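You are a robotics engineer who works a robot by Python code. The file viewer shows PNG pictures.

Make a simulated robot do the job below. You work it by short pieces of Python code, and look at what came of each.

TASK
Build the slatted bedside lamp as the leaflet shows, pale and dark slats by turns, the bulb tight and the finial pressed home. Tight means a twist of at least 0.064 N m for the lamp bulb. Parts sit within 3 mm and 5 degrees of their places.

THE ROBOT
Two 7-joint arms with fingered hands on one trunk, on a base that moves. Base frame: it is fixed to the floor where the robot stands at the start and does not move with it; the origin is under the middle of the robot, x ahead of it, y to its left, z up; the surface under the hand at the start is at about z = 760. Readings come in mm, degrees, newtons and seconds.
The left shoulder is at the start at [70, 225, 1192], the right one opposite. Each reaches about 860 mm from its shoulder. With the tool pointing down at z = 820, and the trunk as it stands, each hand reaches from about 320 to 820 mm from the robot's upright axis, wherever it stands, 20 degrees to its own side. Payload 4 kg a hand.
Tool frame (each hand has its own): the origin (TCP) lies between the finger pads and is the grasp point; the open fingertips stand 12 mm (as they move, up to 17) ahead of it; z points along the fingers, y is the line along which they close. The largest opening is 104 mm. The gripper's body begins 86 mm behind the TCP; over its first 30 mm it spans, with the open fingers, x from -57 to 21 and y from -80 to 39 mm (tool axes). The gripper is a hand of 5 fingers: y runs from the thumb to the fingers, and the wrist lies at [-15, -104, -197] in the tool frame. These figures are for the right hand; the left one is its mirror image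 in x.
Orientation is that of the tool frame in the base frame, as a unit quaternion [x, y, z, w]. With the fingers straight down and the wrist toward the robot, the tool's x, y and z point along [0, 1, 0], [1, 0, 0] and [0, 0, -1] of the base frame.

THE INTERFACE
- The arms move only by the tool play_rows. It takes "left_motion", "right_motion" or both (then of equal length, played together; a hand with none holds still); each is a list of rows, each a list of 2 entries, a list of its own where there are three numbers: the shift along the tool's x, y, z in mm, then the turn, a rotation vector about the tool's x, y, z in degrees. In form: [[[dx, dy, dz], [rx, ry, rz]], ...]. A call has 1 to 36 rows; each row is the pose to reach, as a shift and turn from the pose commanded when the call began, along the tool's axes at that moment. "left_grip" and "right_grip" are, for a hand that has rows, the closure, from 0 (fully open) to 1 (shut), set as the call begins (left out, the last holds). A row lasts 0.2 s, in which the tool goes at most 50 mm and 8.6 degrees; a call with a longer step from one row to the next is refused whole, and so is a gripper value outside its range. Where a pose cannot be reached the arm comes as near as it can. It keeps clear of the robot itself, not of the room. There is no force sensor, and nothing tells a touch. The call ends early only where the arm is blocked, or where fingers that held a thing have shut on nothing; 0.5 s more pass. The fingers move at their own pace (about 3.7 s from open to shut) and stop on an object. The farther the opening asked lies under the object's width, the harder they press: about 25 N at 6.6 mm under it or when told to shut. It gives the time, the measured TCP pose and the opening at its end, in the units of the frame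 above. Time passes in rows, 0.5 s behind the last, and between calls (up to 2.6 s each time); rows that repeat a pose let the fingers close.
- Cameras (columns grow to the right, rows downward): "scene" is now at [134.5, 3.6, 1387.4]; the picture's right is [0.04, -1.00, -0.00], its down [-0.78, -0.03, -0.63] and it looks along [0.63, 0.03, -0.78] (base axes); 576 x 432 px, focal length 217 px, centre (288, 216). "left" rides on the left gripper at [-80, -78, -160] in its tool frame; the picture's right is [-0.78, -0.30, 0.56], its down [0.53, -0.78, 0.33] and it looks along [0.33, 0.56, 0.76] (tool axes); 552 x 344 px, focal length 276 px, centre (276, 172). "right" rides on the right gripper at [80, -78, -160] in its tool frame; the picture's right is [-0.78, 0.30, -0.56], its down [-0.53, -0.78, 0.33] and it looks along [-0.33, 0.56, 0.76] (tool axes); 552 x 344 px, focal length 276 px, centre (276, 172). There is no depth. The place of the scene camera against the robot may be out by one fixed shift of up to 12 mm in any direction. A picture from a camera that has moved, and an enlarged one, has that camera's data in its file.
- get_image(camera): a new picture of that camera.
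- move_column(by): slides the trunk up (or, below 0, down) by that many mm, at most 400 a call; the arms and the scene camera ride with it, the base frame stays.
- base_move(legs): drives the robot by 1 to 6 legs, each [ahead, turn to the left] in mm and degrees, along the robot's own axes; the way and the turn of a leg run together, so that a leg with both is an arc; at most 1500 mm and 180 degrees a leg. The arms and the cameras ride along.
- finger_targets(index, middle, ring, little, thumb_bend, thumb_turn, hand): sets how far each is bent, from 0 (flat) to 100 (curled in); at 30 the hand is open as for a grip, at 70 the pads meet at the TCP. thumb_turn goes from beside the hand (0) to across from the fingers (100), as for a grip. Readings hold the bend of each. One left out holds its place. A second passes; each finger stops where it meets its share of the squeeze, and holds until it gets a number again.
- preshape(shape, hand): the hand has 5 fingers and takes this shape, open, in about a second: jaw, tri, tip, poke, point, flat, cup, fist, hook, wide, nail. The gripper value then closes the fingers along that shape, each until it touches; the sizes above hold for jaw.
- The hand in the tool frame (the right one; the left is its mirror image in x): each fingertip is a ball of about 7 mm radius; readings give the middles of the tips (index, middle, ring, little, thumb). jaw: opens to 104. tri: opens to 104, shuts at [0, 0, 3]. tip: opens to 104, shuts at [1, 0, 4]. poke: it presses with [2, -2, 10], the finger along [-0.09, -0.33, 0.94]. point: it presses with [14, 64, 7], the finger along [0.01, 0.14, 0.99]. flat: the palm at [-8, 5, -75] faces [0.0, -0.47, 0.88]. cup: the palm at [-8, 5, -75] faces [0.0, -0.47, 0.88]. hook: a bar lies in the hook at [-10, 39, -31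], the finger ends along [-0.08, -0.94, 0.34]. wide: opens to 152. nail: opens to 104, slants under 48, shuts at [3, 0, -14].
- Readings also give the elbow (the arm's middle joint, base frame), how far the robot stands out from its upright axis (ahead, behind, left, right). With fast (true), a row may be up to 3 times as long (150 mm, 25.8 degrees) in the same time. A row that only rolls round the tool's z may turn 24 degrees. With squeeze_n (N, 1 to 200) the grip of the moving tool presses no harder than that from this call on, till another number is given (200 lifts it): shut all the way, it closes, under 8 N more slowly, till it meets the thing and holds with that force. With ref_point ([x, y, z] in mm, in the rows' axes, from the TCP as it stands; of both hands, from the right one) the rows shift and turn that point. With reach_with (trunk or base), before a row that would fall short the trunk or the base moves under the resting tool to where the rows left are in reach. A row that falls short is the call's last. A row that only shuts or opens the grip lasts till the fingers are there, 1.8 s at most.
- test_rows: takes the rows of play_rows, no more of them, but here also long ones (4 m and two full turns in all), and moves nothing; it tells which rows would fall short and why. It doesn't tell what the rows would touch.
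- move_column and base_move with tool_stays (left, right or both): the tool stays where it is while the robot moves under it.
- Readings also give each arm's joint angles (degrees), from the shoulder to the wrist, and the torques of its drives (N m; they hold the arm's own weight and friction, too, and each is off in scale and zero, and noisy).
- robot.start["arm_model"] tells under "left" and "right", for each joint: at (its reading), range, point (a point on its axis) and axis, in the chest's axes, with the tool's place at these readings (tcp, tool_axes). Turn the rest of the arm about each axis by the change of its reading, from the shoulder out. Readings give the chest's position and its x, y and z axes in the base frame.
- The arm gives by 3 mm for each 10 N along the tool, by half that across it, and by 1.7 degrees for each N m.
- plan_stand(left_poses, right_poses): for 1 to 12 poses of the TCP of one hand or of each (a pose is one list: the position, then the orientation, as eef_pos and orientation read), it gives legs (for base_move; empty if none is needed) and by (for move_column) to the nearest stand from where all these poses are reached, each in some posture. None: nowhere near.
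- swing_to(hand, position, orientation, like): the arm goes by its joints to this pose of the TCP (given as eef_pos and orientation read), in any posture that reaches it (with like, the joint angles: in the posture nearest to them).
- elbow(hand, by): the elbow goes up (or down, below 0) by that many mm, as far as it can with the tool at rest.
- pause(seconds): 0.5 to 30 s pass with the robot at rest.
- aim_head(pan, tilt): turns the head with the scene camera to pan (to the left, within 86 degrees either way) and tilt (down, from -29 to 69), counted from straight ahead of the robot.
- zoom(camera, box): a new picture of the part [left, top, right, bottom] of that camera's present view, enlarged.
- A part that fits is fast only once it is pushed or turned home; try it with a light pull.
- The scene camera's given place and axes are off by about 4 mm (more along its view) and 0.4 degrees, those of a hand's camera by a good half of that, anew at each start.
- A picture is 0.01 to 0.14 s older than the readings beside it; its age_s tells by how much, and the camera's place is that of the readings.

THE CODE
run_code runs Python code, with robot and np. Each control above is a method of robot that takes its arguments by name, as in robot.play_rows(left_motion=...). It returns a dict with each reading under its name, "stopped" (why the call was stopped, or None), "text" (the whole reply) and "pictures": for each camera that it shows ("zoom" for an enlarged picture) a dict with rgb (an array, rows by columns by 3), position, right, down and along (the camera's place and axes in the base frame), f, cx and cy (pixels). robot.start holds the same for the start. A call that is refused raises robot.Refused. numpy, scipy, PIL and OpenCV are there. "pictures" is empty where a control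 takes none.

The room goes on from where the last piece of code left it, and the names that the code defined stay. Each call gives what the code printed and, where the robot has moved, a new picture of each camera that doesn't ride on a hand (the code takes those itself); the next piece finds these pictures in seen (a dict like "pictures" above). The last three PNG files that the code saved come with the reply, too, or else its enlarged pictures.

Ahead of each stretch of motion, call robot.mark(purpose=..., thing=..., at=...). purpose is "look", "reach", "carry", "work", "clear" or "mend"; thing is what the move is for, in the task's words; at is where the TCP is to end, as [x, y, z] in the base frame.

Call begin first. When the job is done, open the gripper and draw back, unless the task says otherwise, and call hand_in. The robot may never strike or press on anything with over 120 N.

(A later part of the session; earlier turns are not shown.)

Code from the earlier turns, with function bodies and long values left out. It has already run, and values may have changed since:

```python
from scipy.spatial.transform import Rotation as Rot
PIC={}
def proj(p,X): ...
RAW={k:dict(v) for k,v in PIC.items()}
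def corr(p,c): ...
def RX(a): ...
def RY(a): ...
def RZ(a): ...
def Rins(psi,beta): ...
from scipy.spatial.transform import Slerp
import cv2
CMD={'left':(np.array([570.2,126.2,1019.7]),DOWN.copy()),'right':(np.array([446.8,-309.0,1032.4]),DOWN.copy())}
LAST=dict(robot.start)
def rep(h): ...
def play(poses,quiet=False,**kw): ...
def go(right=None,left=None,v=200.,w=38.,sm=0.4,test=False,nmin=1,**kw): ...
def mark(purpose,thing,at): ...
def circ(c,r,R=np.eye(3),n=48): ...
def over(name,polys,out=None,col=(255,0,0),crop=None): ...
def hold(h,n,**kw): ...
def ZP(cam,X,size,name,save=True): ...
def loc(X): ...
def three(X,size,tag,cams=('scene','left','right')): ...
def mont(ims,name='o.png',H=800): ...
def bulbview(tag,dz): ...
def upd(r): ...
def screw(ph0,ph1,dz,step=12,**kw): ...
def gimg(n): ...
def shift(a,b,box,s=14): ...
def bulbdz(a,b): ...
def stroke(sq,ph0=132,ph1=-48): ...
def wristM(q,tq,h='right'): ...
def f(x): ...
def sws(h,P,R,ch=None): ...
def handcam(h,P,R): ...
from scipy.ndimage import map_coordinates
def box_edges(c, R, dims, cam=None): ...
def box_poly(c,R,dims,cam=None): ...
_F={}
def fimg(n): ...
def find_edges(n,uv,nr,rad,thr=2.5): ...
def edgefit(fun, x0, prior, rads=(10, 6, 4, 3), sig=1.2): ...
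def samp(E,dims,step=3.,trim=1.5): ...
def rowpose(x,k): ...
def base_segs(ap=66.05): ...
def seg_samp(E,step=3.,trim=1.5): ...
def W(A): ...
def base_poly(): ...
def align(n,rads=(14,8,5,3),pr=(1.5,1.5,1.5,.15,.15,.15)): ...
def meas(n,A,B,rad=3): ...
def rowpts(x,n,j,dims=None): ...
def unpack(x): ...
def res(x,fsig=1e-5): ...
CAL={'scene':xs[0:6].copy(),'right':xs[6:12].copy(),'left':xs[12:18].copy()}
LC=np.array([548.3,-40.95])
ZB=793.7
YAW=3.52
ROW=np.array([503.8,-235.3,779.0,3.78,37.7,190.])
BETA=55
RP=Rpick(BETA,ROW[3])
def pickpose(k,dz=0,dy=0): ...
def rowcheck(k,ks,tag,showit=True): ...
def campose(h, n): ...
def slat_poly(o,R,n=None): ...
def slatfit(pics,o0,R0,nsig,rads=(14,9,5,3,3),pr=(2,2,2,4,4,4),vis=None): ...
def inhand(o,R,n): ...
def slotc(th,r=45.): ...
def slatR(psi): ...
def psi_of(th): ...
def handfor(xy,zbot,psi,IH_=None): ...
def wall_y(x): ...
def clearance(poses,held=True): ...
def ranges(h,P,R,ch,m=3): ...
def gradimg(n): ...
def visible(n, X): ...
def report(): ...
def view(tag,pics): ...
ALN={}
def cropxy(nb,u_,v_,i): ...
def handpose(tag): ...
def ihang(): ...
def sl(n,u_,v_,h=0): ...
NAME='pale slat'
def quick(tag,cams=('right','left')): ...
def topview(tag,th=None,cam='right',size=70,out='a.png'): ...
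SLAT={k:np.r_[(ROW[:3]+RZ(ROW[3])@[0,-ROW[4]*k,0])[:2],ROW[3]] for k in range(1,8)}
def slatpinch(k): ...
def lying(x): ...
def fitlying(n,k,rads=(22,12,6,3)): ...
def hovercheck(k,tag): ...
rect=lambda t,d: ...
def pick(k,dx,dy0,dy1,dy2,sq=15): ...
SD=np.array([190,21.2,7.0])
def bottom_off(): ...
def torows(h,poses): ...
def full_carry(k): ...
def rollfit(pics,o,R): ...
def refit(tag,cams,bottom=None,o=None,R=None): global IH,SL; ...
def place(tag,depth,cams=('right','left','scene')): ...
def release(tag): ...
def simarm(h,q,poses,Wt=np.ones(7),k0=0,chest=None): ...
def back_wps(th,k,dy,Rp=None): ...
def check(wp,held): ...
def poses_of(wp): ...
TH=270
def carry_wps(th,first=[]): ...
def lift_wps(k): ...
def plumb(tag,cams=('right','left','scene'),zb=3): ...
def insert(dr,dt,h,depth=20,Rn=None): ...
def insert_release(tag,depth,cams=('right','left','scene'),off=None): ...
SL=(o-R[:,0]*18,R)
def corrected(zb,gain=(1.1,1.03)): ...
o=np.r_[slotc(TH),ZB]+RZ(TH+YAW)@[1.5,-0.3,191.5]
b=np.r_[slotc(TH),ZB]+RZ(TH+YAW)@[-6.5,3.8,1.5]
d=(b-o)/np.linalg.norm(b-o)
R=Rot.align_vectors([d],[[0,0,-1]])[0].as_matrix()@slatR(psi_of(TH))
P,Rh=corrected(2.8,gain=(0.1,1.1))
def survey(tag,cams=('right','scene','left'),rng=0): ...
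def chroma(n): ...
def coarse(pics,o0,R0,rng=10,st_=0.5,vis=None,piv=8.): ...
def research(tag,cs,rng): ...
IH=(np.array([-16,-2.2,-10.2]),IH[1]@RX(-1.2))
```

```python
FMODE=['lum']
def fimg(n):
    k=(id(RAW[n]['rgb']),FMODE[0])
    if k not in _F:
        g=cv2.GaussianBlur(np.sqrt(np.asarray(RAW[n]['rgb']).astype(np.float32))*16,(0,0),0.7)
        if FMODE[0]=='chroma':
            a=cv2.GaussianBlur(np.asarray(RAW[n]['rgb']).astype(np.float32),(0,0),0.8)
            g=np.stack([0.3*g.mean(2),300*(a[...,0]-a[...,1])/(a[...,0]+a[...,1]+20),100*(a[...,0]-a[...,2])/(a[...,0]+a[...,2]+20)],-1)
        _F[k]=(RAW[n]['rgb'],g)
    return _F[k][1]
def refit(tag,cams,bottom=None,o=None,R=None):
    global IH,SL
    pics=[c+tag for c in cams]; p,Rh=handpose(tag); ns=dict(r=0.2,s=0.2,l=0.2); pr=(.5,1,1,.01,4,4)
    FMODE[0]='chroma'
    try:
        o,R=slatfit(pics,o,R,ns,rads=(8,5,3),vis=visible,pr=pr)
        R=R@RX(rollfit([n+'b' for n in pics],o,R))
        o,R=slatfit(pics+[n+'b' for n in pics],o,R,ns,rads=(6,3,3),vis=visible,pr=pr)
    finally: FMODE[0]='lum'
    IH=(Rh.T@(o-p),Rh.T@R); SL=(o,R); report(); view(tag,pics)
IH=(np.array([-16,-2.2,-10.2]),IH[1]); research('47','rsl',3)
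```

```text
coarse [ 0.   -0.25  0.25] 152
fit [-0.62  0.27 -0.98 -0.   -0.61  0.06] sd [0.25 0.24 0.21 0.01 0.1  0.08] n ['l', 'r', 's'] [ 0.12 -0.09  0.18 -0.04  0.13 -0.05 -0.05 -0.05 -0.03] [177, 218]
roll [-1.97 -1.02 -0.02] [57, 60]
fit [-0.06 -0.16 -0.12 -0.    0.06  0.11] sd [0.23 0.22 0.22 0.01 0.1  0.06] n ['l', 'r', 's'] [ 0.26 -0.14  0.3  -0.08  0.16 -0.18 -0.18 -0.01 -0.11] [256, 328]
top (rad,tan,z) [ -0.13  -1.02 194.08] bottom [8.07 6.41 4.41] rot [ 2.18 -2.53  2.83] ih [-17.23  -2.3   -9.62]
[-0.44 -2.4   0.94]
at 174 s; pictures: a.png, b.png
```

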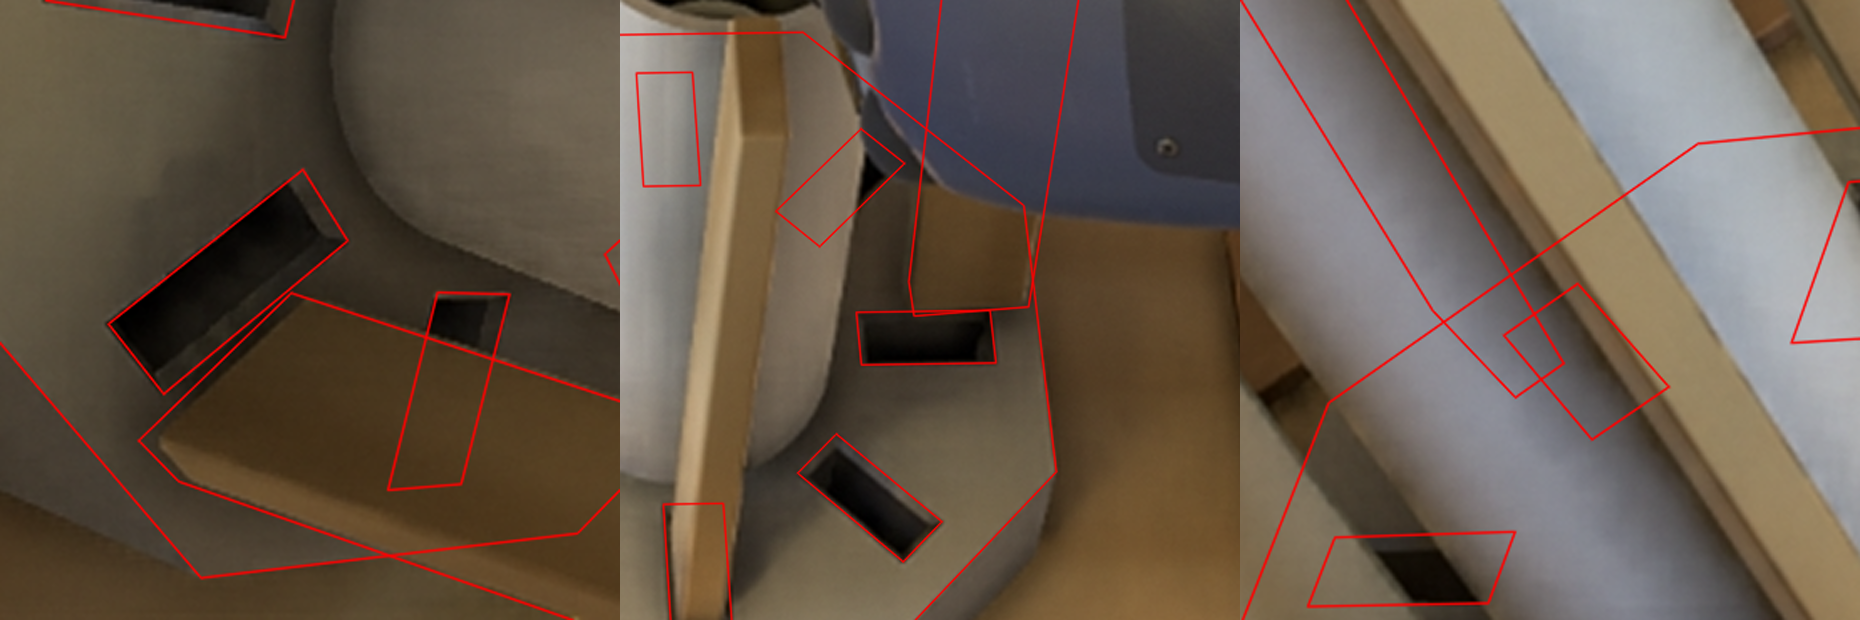

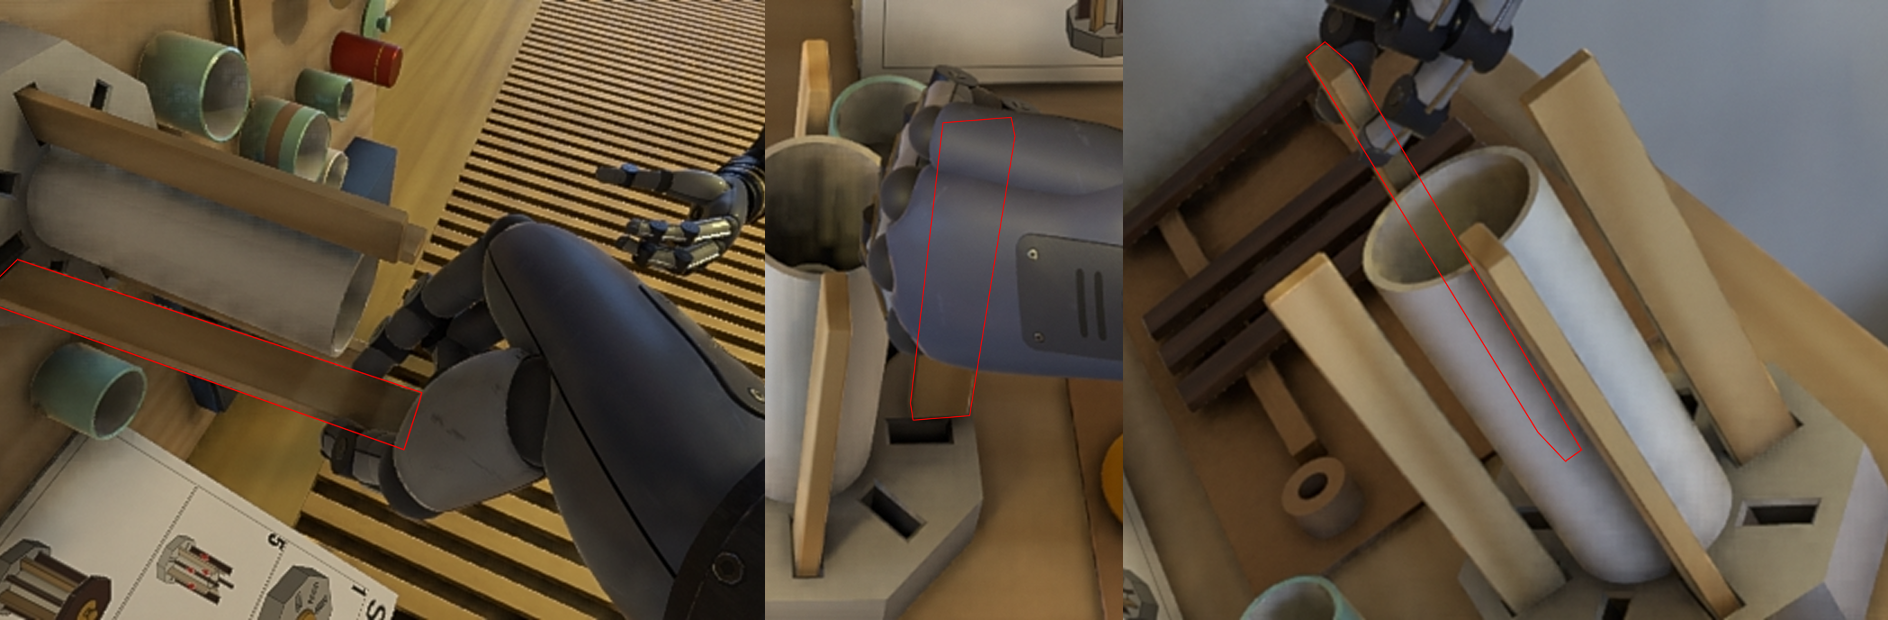

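```python
def setSL(top,bot,roll):
    global SL
    c=np.r_[slotc(TH),ZB]; F=RZ(TH+YAW); o=c+F@top; b=c+F@bot; d=(b-o)/np.linalg.norm(b-o)
    SL=(b-190*d,Rot.align_vectors([d],[[0,0,-1]])[0].as_matrix()@RZ(roll)@slatR(psi_of(TH)))
setSL([-0.1,-1.1,194],[8.0,7.5,4.2],1.2)
P,Rh=corrected(2.8,gain=(1.1,1.0)); mark('mend',NAME,P)
go(right=[(P,Rh)],v=20,w=8,sm=0.2); print(LAST['right_fingertips'])
IH=(IH[0],IH[1]@RX(1.5))
survey('48',rng=4)
```

```text
right t 175.5 pos [550.5, -83.7, 967.4] err [-0.36  0.87  1.9 ] [0.11 0.15 0.19] w 15.3 
  q [64.3, 43.4, -108.5, 100.6, -27.4, -17.6, 29.7] elbow [292.7, -436.0, 1256.9] chest 1376.5 out 513.0 
  tq [14.39, 2.51, 6.01, 1.81, -0.44, -0.09, 0.13]
[[-0.3, 14.8, 4.1], [-9.1, -2.4, -58.6], [-25.1, -4.9, -65.8], [-36.7, -4.4, -69.7], [0.8, -17.8, 2.7]]
r48b [ 1.27  0.15 -0.37  0.09 -0.11  0.06] [119, 124]
s48b [-0.57  0.04  0.99 -0.02  0.02 -0.03] [149, 165]
l48b [ 0.71 -0.21 -0.32 -0.08 -0.01 -0.1 ] [152, 152]
coarse [0.   0.75 2.25] 164
fit [ 0.05  0.55  0.93 -0.    0.01 -0.1 ] sd [0.24 0.21 0.2  0.01 0.09 0.06] n ['l', 'r', 's'] [-0.06 -0.04  0.1   0.03  0.08 -0.11 -0.   -0.06  0.  ] [175, 216]
roll [-3.4  -1.17 -0.04] [55, 58]
fit [ 0.05  0.06 -0.19 -0.    0.03  0.05] sd [0.22 0.18 0.19 0.01 0.08 0.04] n ['l', 'r', 's'] [ 0.02 -0.07  0.15 -0.    0.22 -0.17 -0.01 -0.14  0.01] [280, 327]
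top (rad,tan,z) [ -1.31   0.3  194.14] bottom [5.99 0.87 4.28] rot [ 0.1  -2.21  3.79] ih [-16.57  -1.95 -10.41]
droop,yaw,roll [ 0.25 -0.17 -0.94]
at 175 s; pictures: scene, a.png, b.png
```

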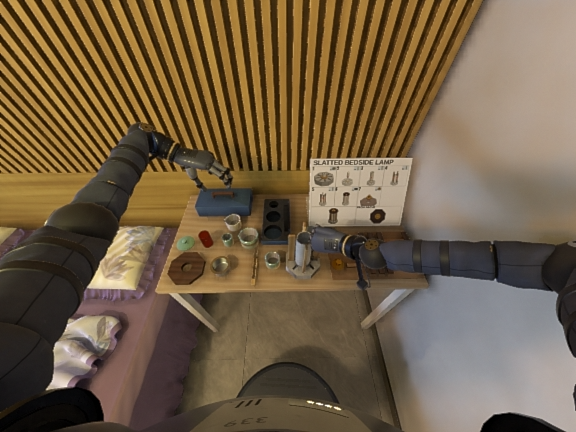

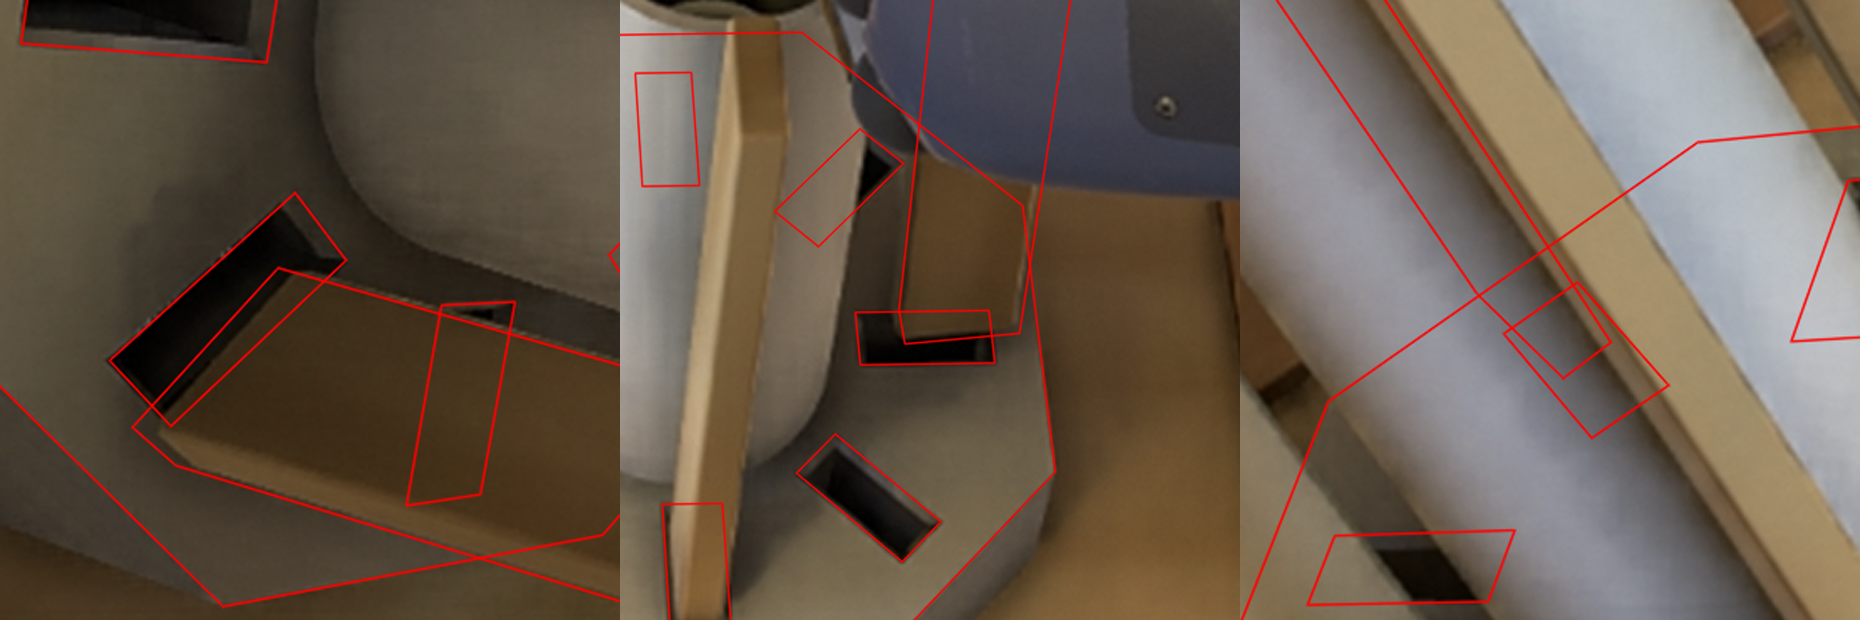

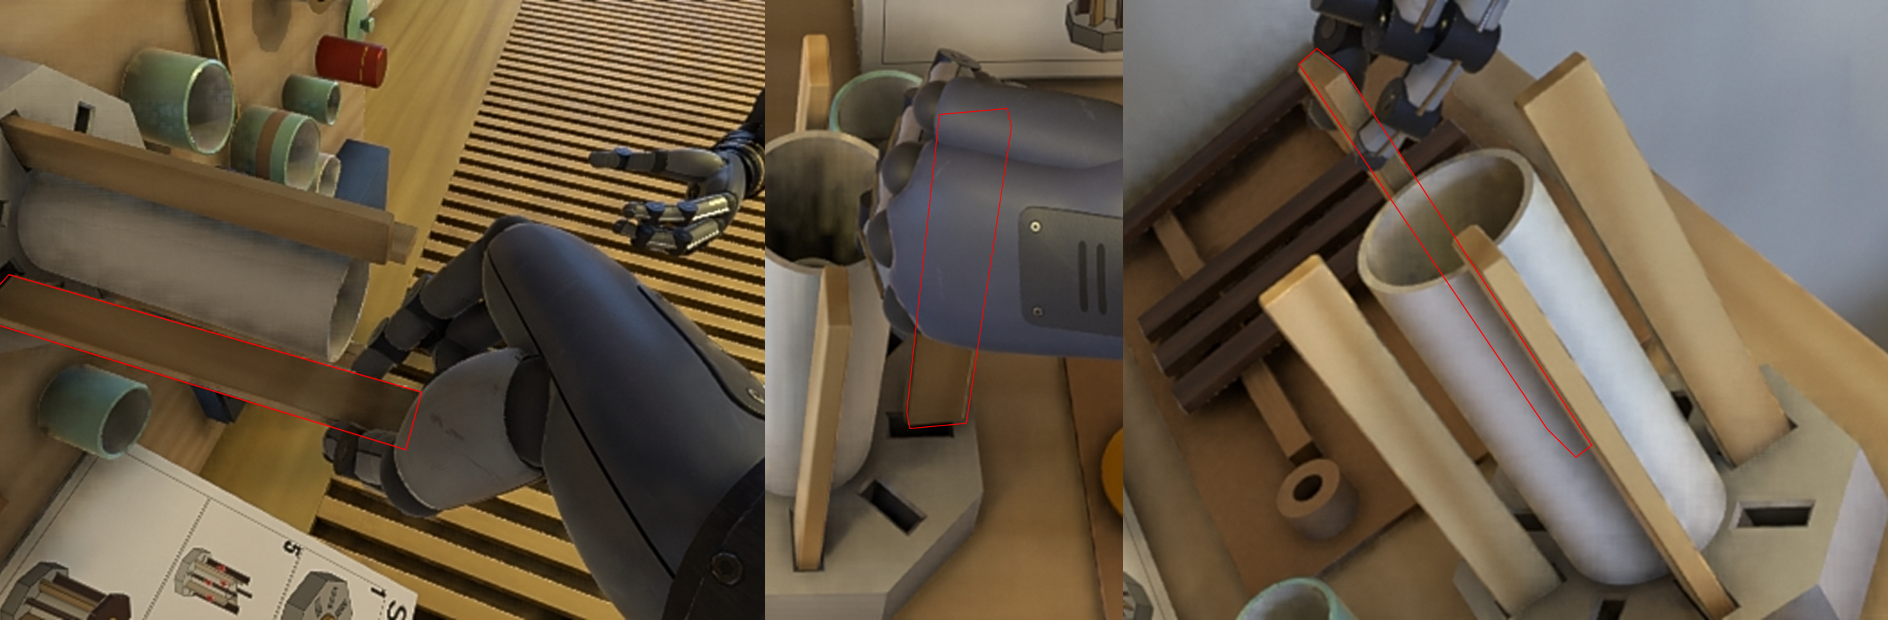

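```python
setSL([-1.3,0.3,195],[5.6,1.1,5.2],2.8)
def enter(depth=3,purpose='carry',gain=(1.1,1.0)):
    P,Rh=corrected(2.5,gain); mark(purpose,NAME,P+[0,0,-2.5-depth])
    go(right=[(P,Rh,20),(P+[0,0,-0.7],None,5),(P+[0,0,-2.5-depth],None,18)],w=9,sm=0.2); print(LAST['right_fingertips'])
enter(3,'mend')
survey('49',rng=3)
```

```text
right t 176.9 pos [550.8, -84.4, 958.8] err [0.26 0.62 1.35] [ 0.14 -0.18 -0.05] w 15.3 
  q [60.4, 43.0, -105.8, 99.4, -31.8, -19.6, 34.4] elbow [288.1, -432.3, 1248.3] chest 1376.8 out 510.0 
  tq [14.42, 2.72, 6.1, 2.38, -0.55, -0.13, 0.13]
[[-0.3, 14.8, 4.1], [-9.1, -2.4, -58.6], [-25.1, -4.9, -65.8], [-36.7, -4.4, -69.7], [-0.3, -16.9, 3.1]]
r49b [ 0.85 -0.59  0.25  0.06 -0.07  0.08] [117, 123]
s49b [-0.31 -0.03  0.91 -0.03  0.01 -0.02] [151, 157]
l49b [ 0.88 -0.39 -0.38 -0.08 -0.03 -0.09] [151, 153]
coarse [ 0.   -1.    0.25] 119
fit [-0.54  0.13  0.42  0.   -0.69 -0.06] sd [0.2  0.19 0.2  0.01 0.12 0.05] n ['l', 'r', 's'] [ 0.01 -0.08  0.15 -0.05  0.04 -0.06  0.02  0.03 -0.  ] [116, 169]
fit [-0.1   0.3   0.04  0.   -0.02 -0.16] sd [0.25 0.19 0.2  0.01 0.1  0.05] n ['l', 'r', 's'] [ 0.04 -0.03  0.05 -0.05  0.06 -0.04  0.   -0.05  0.  ] [169, 236]
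top (rad,tan,z) [ -0.21   0.62 185.58] bottom [ 0.15 -5.19 -4.33] rot [-1.75 -0.1   0.6 ] ih [-17.08  -2.29 -10.82]
droop,yaw,roll [-1.46 -0.11 -0.94]
at 177 s; pictures: scene, a.png, b.png
```

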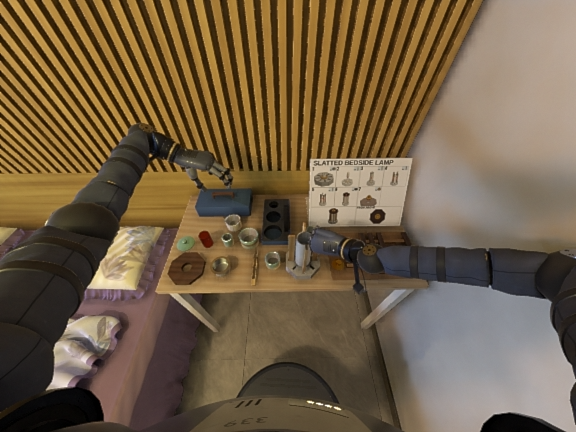

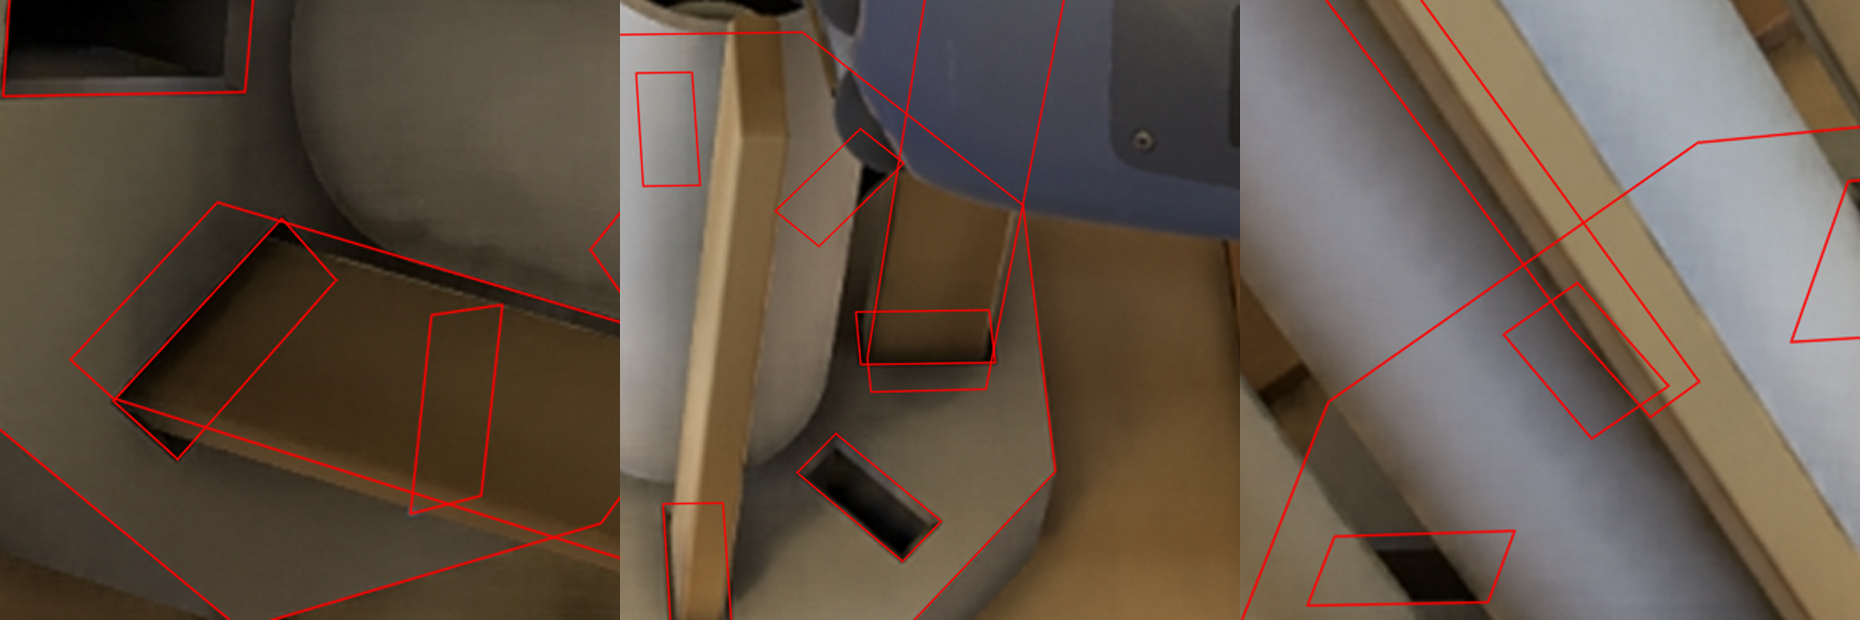

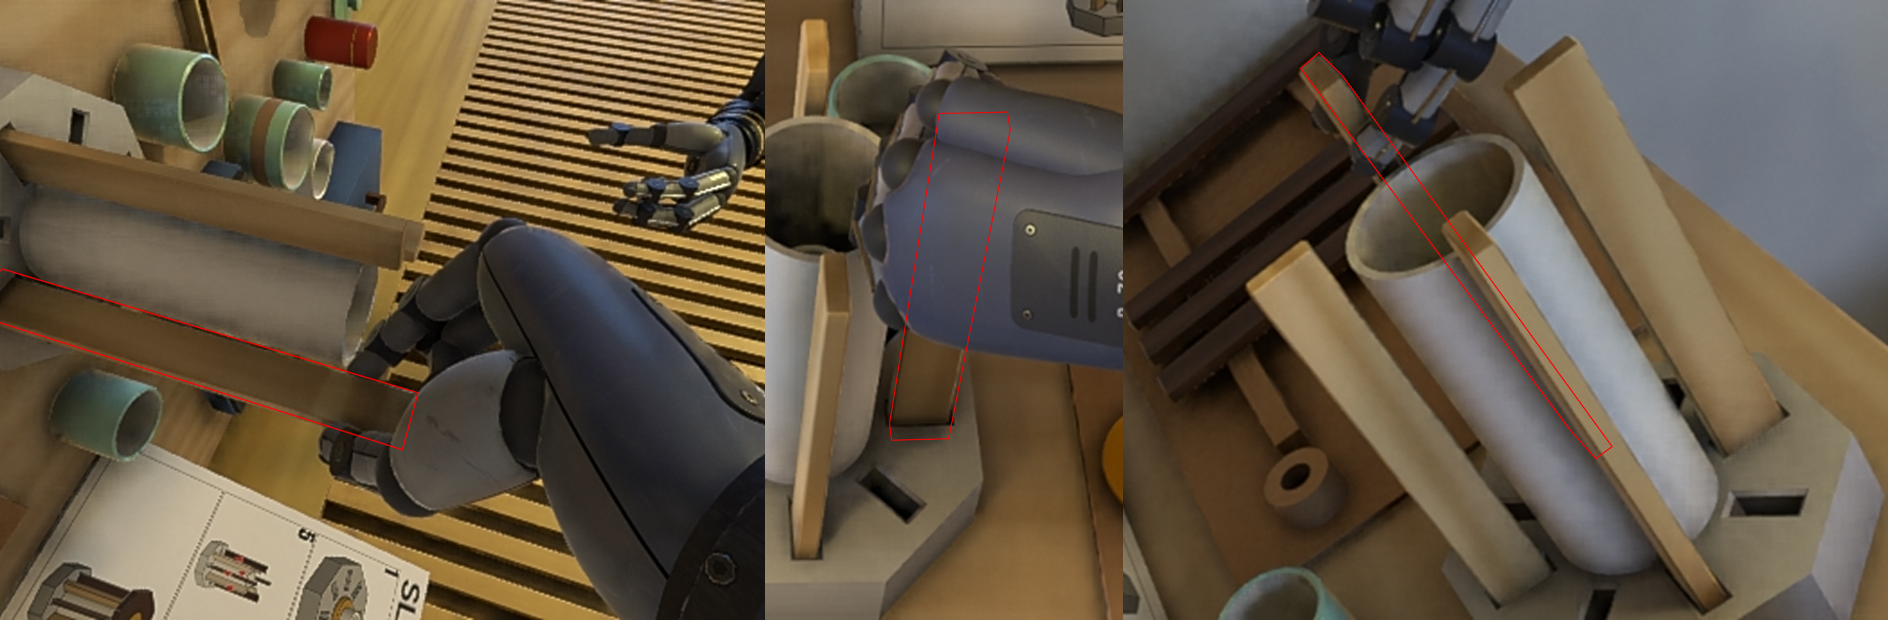

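```python
P=CMD['right'][0]+[0,0,-2.5]; mark('carry',NAME,P)
play({'right':[(P,CMD['right'][1])]})
release('50')
```

```text
right t 177.5 pos [550.6, -86.2, 956.3] err [ 0.06 -1.18  1.35] [ 0.09 -0.19 -0.21] w 15.3 
  q [60.0, 42.9, -105.5, 99.1, -32.2, -19.5, 34.5] elbow [290.9, -434.6, 1245.9] chest 1376.8 out 510.0 
  tq [14.28, 2.66, 6.05, 2.22, -0.49, -0.14, 0.16]
[[-0.7, 21.0, 4.1], [-9.0, -4.1, -50.7], [-24.4, -6.1, -57.8], [-36.6, -8.6, -63.0], [0.0, -21.5, 3.0]]
at 179 s; pictures: scene, b.png
```

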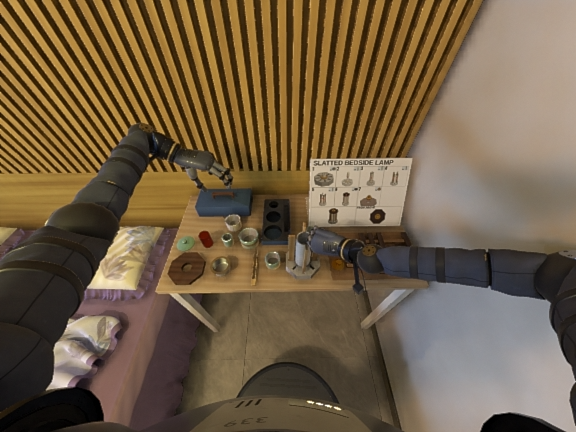

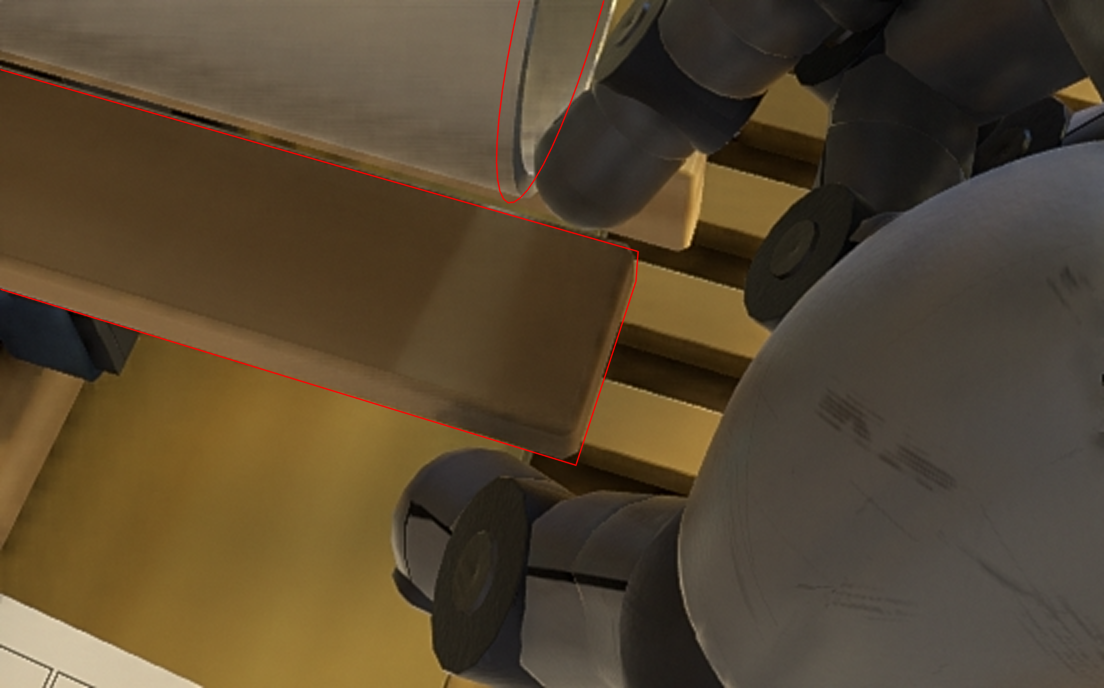

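```python
NAME='dark slat'; GD=8
def back_wps(th,k,dy,Rp=None):
    Rp=RP if Rp is None else Rp
    p,Rh=CMD['right']; psi=psi_of(th); w=[(p+[0,0,32],None,120)]
    if psi>-30: w.append((np.r_[p[:2]*0.8+0.2*np.array([560,-150]),1000],Rins(-40,BETA)))
    w.append(([535,-170,990],Rins(-80,BETA-10)))
    if k>=5: w+=[([525,-330,872],Slerp([0,1],Rot.from_matrix([w[-1][1],Rp]))(0.75).as_matrix()),(pickpose(k,36,dy+12),Rp)]
    else: w.append((pickpose(k,70,dy+12),Rp))
    w.append((pickpose(k,16,dy),Rp,130)); return w
wp=back_wps(270,2,3); e=check(wp,False)
if e>-456:
    mark('reach',NAME,pickpose(2)); go(right=wp); print(LAST['right_fingertips']); fits=hovercheck(2,'51')
```

```text
33 every row is in reach
right fingertips at the last pose, as now bent (base frame): [[517.0, -330.0, 796.0], [476.0, -308.0, 836.0], [459.0, -307.0, 832.0], [446.0, -306.0, 829.0], [514.0, -287.0, 797.0]]
{'lamp': (6, 0), 'base': (153, 23), 'finial': (76, 32), 'cupA': (169, 0), 'cupB': (175, 0), 'holder': (159, 32), 'slat180': (7, 0), 'slat0': (30, 0), 'slat90': (50, 0), 'slat270': (0, 0), 'wall': (184, 32), 'leaf': (218, 32), 'rack': (4, 32)}
end [ 18.  31. -58.  76. -17. -73. 159.] [ 168. -380. 1102.] elbow min -439 min |q6| 19 q7 max 159
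right t 186.0 pos [513.7, -310.2, 799.3] err [-0.16 -0.36  1.85] [-0.12  0.05  0.03] w 25.3 
  q [16.5, 30.7, -55.8, 77.0, -18.0, -73.0, 157.9] elbow [164.4, -379.1, 1100.2] chest 1376.7 out 460.0 
  tq [10.44, 5.32, 3.45, 3.14, -1.0, -0.27, 0.03]
[[-0.7, 21.0, 4.1], [-9.4, -4.1, -47.6], [-25.2, -6.8, -56.0], [-36.4, -8.0, -61.4], [-0.7, -21.2, 3.3]]
slat 2 [ 509.   -315.14    5.59] [ 0.83 -1.69  0.14] [70, 106]
slat 3 [ 511.26 -348.71    4.01] [ 0.   -0.56  0.23] [106, 108]
 index [  6.3  -16.59  16.59] thumb [ 7.09 25.6  17.13] pose-cmd [-0.16 -0.36  1.85] neighbours {3: [-1.0, -33.6]}
at 186 s; pictures: scene, o.png
```

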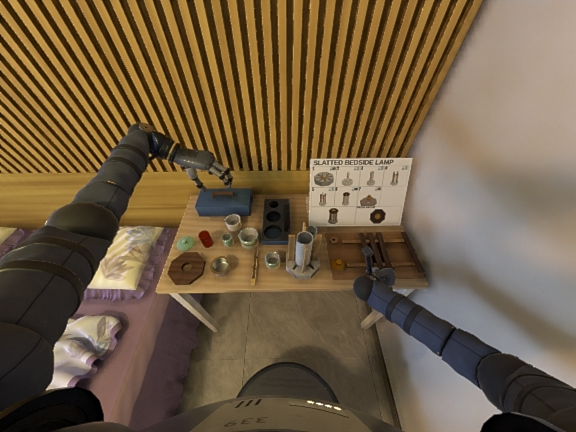

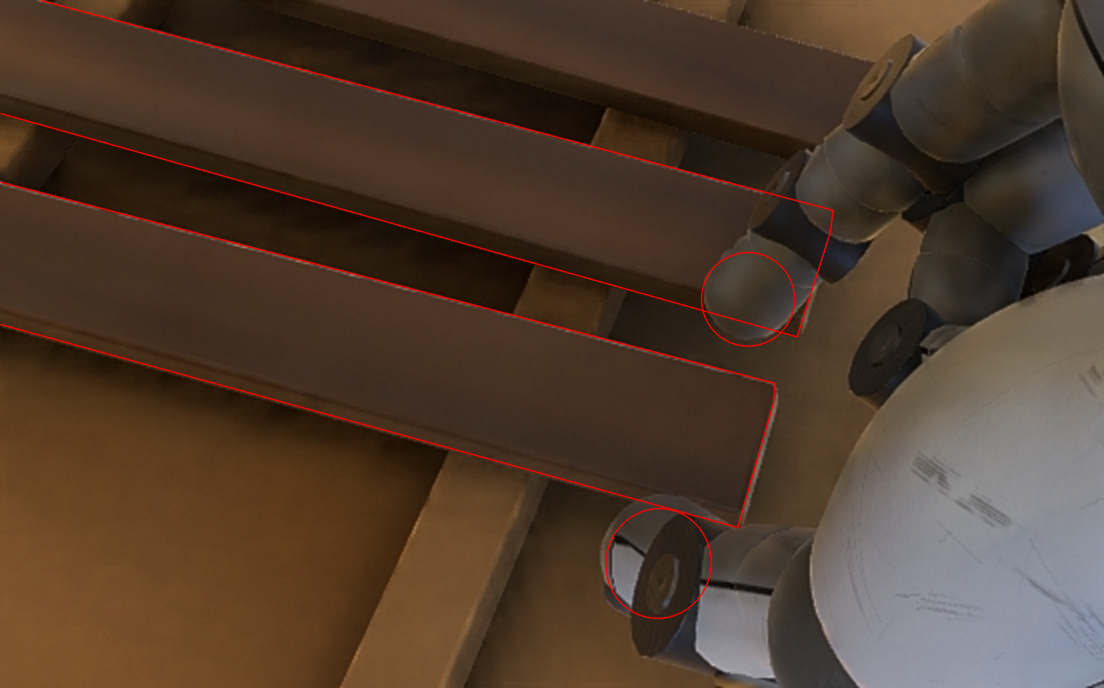

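```python
for j in fits: SLAT[j]=fits[j]
pick(2,0.8,0.7,4.2,1.2,sq=11)
SLAT[2]=SLAT[2]+[0,4.5,0]; fits=hovercheck(2,'52'); SLAT[3]=fits[3]
P=CMD['right'][0]+[0,0,50]; mark('carry',NAME,P)
go(right=[(P,None)],v=150); print(LAST['right_fingertips'])
three(P+[90,0,0],220,'53'); p,Rh=campose('right','r53')
R0=RZ(4)@RY(7); o0=p+Rh@[0.8,-1,3.5]-R0[:,0]*8
o,R=slatfit(['r53','s53','l53'],o0,R0,dict(r=0.01,s=1,l=1),rads=(30,20,10,6,3)); print(Rot.from_matrix(R).as_euler('ZYX',degrees=True))
mont([over(n,slat_poly(o,R,n),False) for n in ('r53','l53')],'a.png',H=600)
```

```text
right t 188.3 pos [514.7, -306.1, 782.0] err [0.12 2.49 0.55] [-0.27  0.19  0.1 ] w 19.4 
  q [15.8, 28.0, -54.4, 72.2, -20.4, -70.2, 158.3] elbow [160.6, -365.3, 1095.8] chest 1376.2 out 447.0 
  tq [10.51, 4.7, 2.85, 3.51, -0.98, -0.34, 0.05]
[[1.5, 16.1, 4.1], [-8.1, -4.0, -50.9], [-25.5, -6.6, -58.9], [-36.3, -8.1, -65.4], [0.0, -16.1, 3.0]]
slat 2 [ 507.75 -310.49    4.51] [-1.25  0.15 -1.08] [86, 105]
slat 3 [ 511.13 -349.95    4.7 ] [-0.13 -1.24  0.69] [102, 112]
 index [ 10.64 -12.32   0.55] thumb [ 9.17 19.9   0.47] pose-cmd [0.12 2.49 0.55] neighbours {3: [0.3, -39.6]}
right t 189.4 pos [513.5, -307.6, 831.9] err [-1.08  0.99  0.45] [-0.27  0.3   0.1 ] w 18.7 
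  q [14.7, 32.2, -51.6, 84.5, -17.5, -77.2, 152.9] elbow [156.3, -388.9, 1100.5] chest 1376.2 out 469.0 
  tq [9.95, 6.24, 3.43, 4.14, -0.97, -0.27, 0.03]
[[-1.0, 16.2, 3.8], [-8.5, -2.4, -57.7], [-24.5, -5.7, -65.3], [-36.8, -5.7, -69.5], [0.0, -16.1, 3.0]]
fit [ 0.76 -1.69  3.65 -0.26  0.78  0.71] sd [0.12 0.17 0.33 0.35 0.07 0.05] n ['l', 'r', 's'] [-3.24  0.79 -1.34  0.   -0.    0.   -3.06 -0.91 -2.28] [381, 427]
[ 4.71  7.78 -0.16]
at 189 s; pictures: scene, o.png, a.png
```

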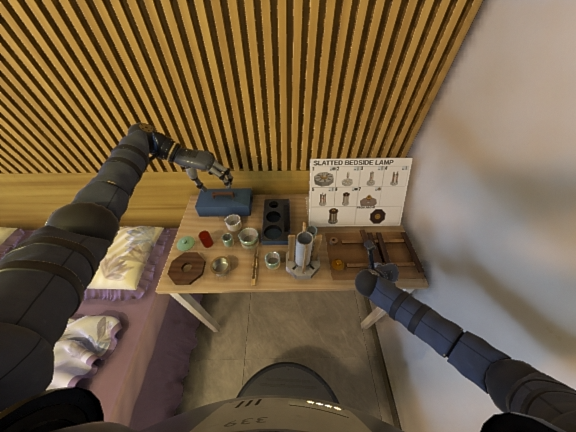

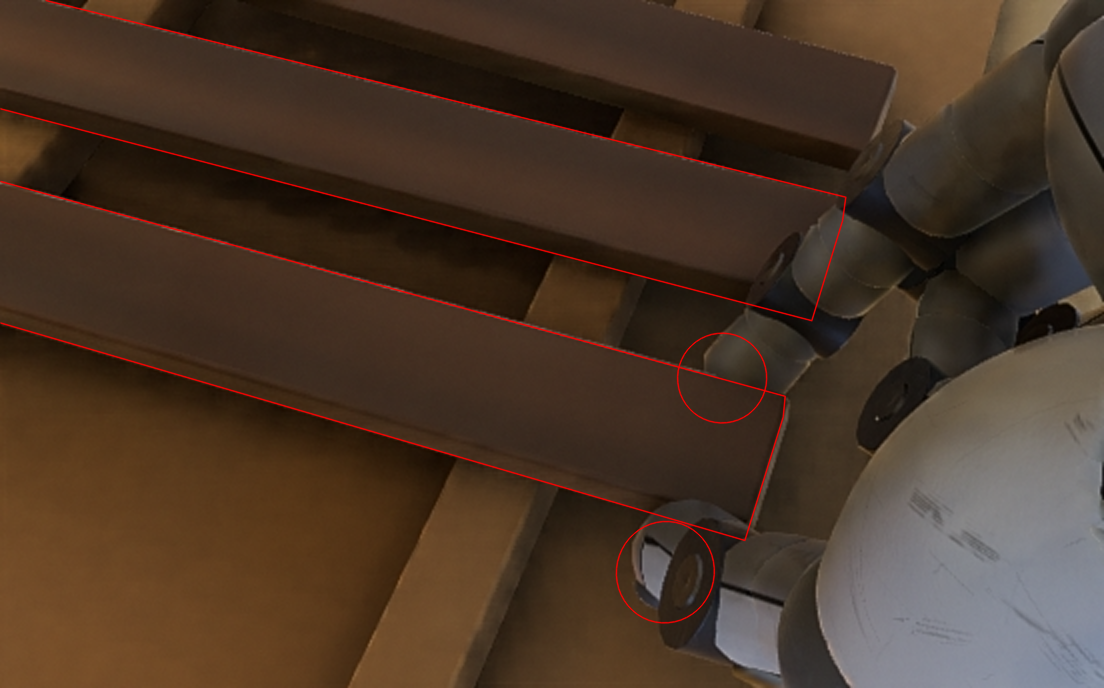

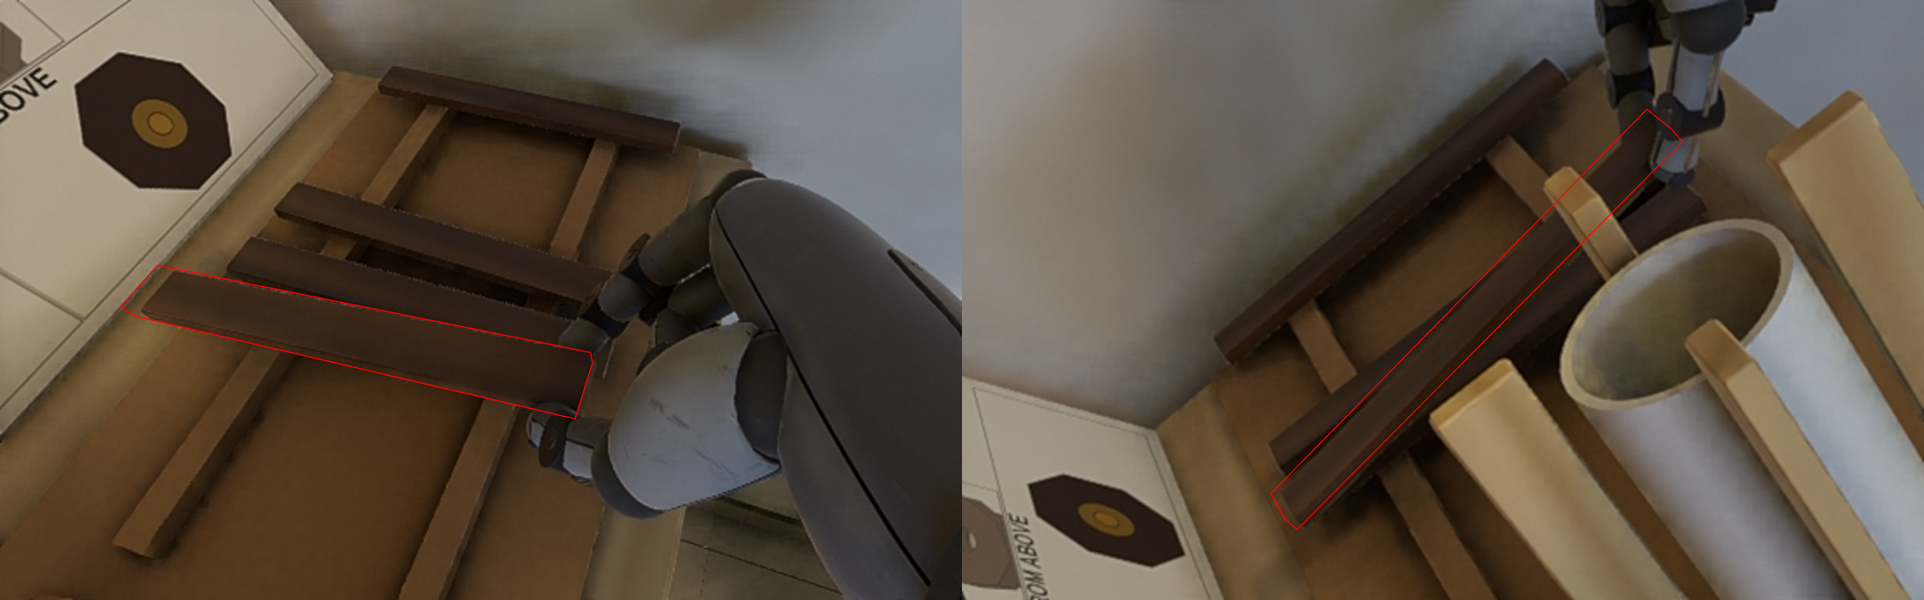

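```python
del SLAT[2]
IHN=(np.array([-4.2,-1.5,-1.5]),RP.T@RZ(ROW[3])@RY(0.0)@RX(0.5)); IH=IHN; TH=45
def lift_wps(k):
    p,Rh=CMD['right']
    if p[2]>820: return [(p+[0,6,55],RY(10)@Rh)]
    if k>=5: return [(p+[0,3,42],None,150),(p+[8,90,85],RY(7)@Rh)]
    return [(p+[0,0,50],None,150),(p+[0,6,105],RY(10)@Rh)]
def full_carry(k):
    w=carry_wps(TH,lift_wps(k))[:-2]; i=len(lift_wps(k))
    (pa,Ra),(pb,Rb)=w[i-1][:2],w[i][:2]
    w.insert(i,((pa+pb)/2+[0,0,30],Slerp([0,1],Rot.from_matrix([Ra,Rb]))(0.5).as_matrix()))
    return w+[(*handfor(slotc(TH,49),ZB+14,psi_of(TH)),100),(*handfor(slotc(TH,46),ZB+5,psi_of(TH)),50)]
wp=full_carry(2); e=check(wp,True)
if e>-456:
    mark('carry',NAME,wp[-1][0]); go(right=wp); print(LAST['right_fingertips']); survey('54',('right','left','scene'),7)
```

```text
29 every row is in reach
right fingertips at the last pose, as now bent (base frame): [[591.0, 6.0, 984.0], [545.0, 23.0, 1026.0], [545.0, 17.0, 1044.0], [547.0, 15.0, 1056.0], [570.0, -18.0, 984.0]]
{'lamp': (16, 28), 'base': (5, 28), 'finial': (40, 17), 'cupA': (31, 21), 'cupB': (50, 25), 'holder': (57, 13), 'slat180': (43, 28), 'slat0': (21, 28), 'slat90': (23, 28), 'slat270': (51, 28), 'wall': (186, 0), 'leaf': (81, 0), 'rack': (16, 28)}
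end [ 58.  12. -99.  89.  -7. -76.  33.] [ 345. -276. 1201.] elbow min -398 min |q6| 76 q7 max 151
right t 195.6 pos [578.0, -3.6, 985.9] err [-0.86  0.98  1.5 ] [0.06 0.04 0.07] w 18.7 
  q [58.5, 12.2, -100.1, 89.2, -6.6, -76.5, 33.3] elbow [348.1, -273.8, 1204.4] chest 1376.3 out 340.0 
  tq [15.92, -1.56, 5.52, 2.13, -1.12, -0.16, 0.11]
[[-1.0, 16.2, 3.8], [-8.5, -2.4, -57.7], [-25.3, -4.9, -65.2], [-36.8, -5.7, -69.5], [0.0, -16.1, 3.0]]
r54b [-1.17 -0.06  1.68 -0.01  0.03  0.05] [32, 34]
l54b [ 0.53 -0.33 -0.28 -0.1   0.01 -0.1 ] [148, 151]
s54b [-0.64 -0.3  -1.45  0.01  0.02  0.02] [73, 79]
coarse [0.   0.25 0.5 ] 226
fit [-0.09 -0.27  0.72 -0.    0.07  0.15] sd [0.17 0.17 0.19 0.01 0.06 0.07] n ['l', 'r', 's'] [-0.17 -0.1  -0.01  0.13  0.4   0.01  0.03 -0.27  0.02] [143, 214]
roll [-2.59  0.44] [28, 30]
fit [ 0.02 -0.15 -0.17 -0.   -0.02 -0.08] sd [0.16 0.15 0.18 0.01 0.05 0.06] n ['l', 'r', 's'] [-0.14 -0.18 -0.09  0.21  0.43  0.13 -0.06 -0.25 -0.05] [345, 378]
top (rad,tan,z) [  2.31   0.53 195.23] bottom [ 0.25 -0.21  5.24] rot [-0.21  0.63  2.62] ih [-3.91 -1.   -2.02]
droop,yaw,roll [ 0.29  0.57 -2.1 ]
at 196 s; pictures: scene, a.png, b.png
```

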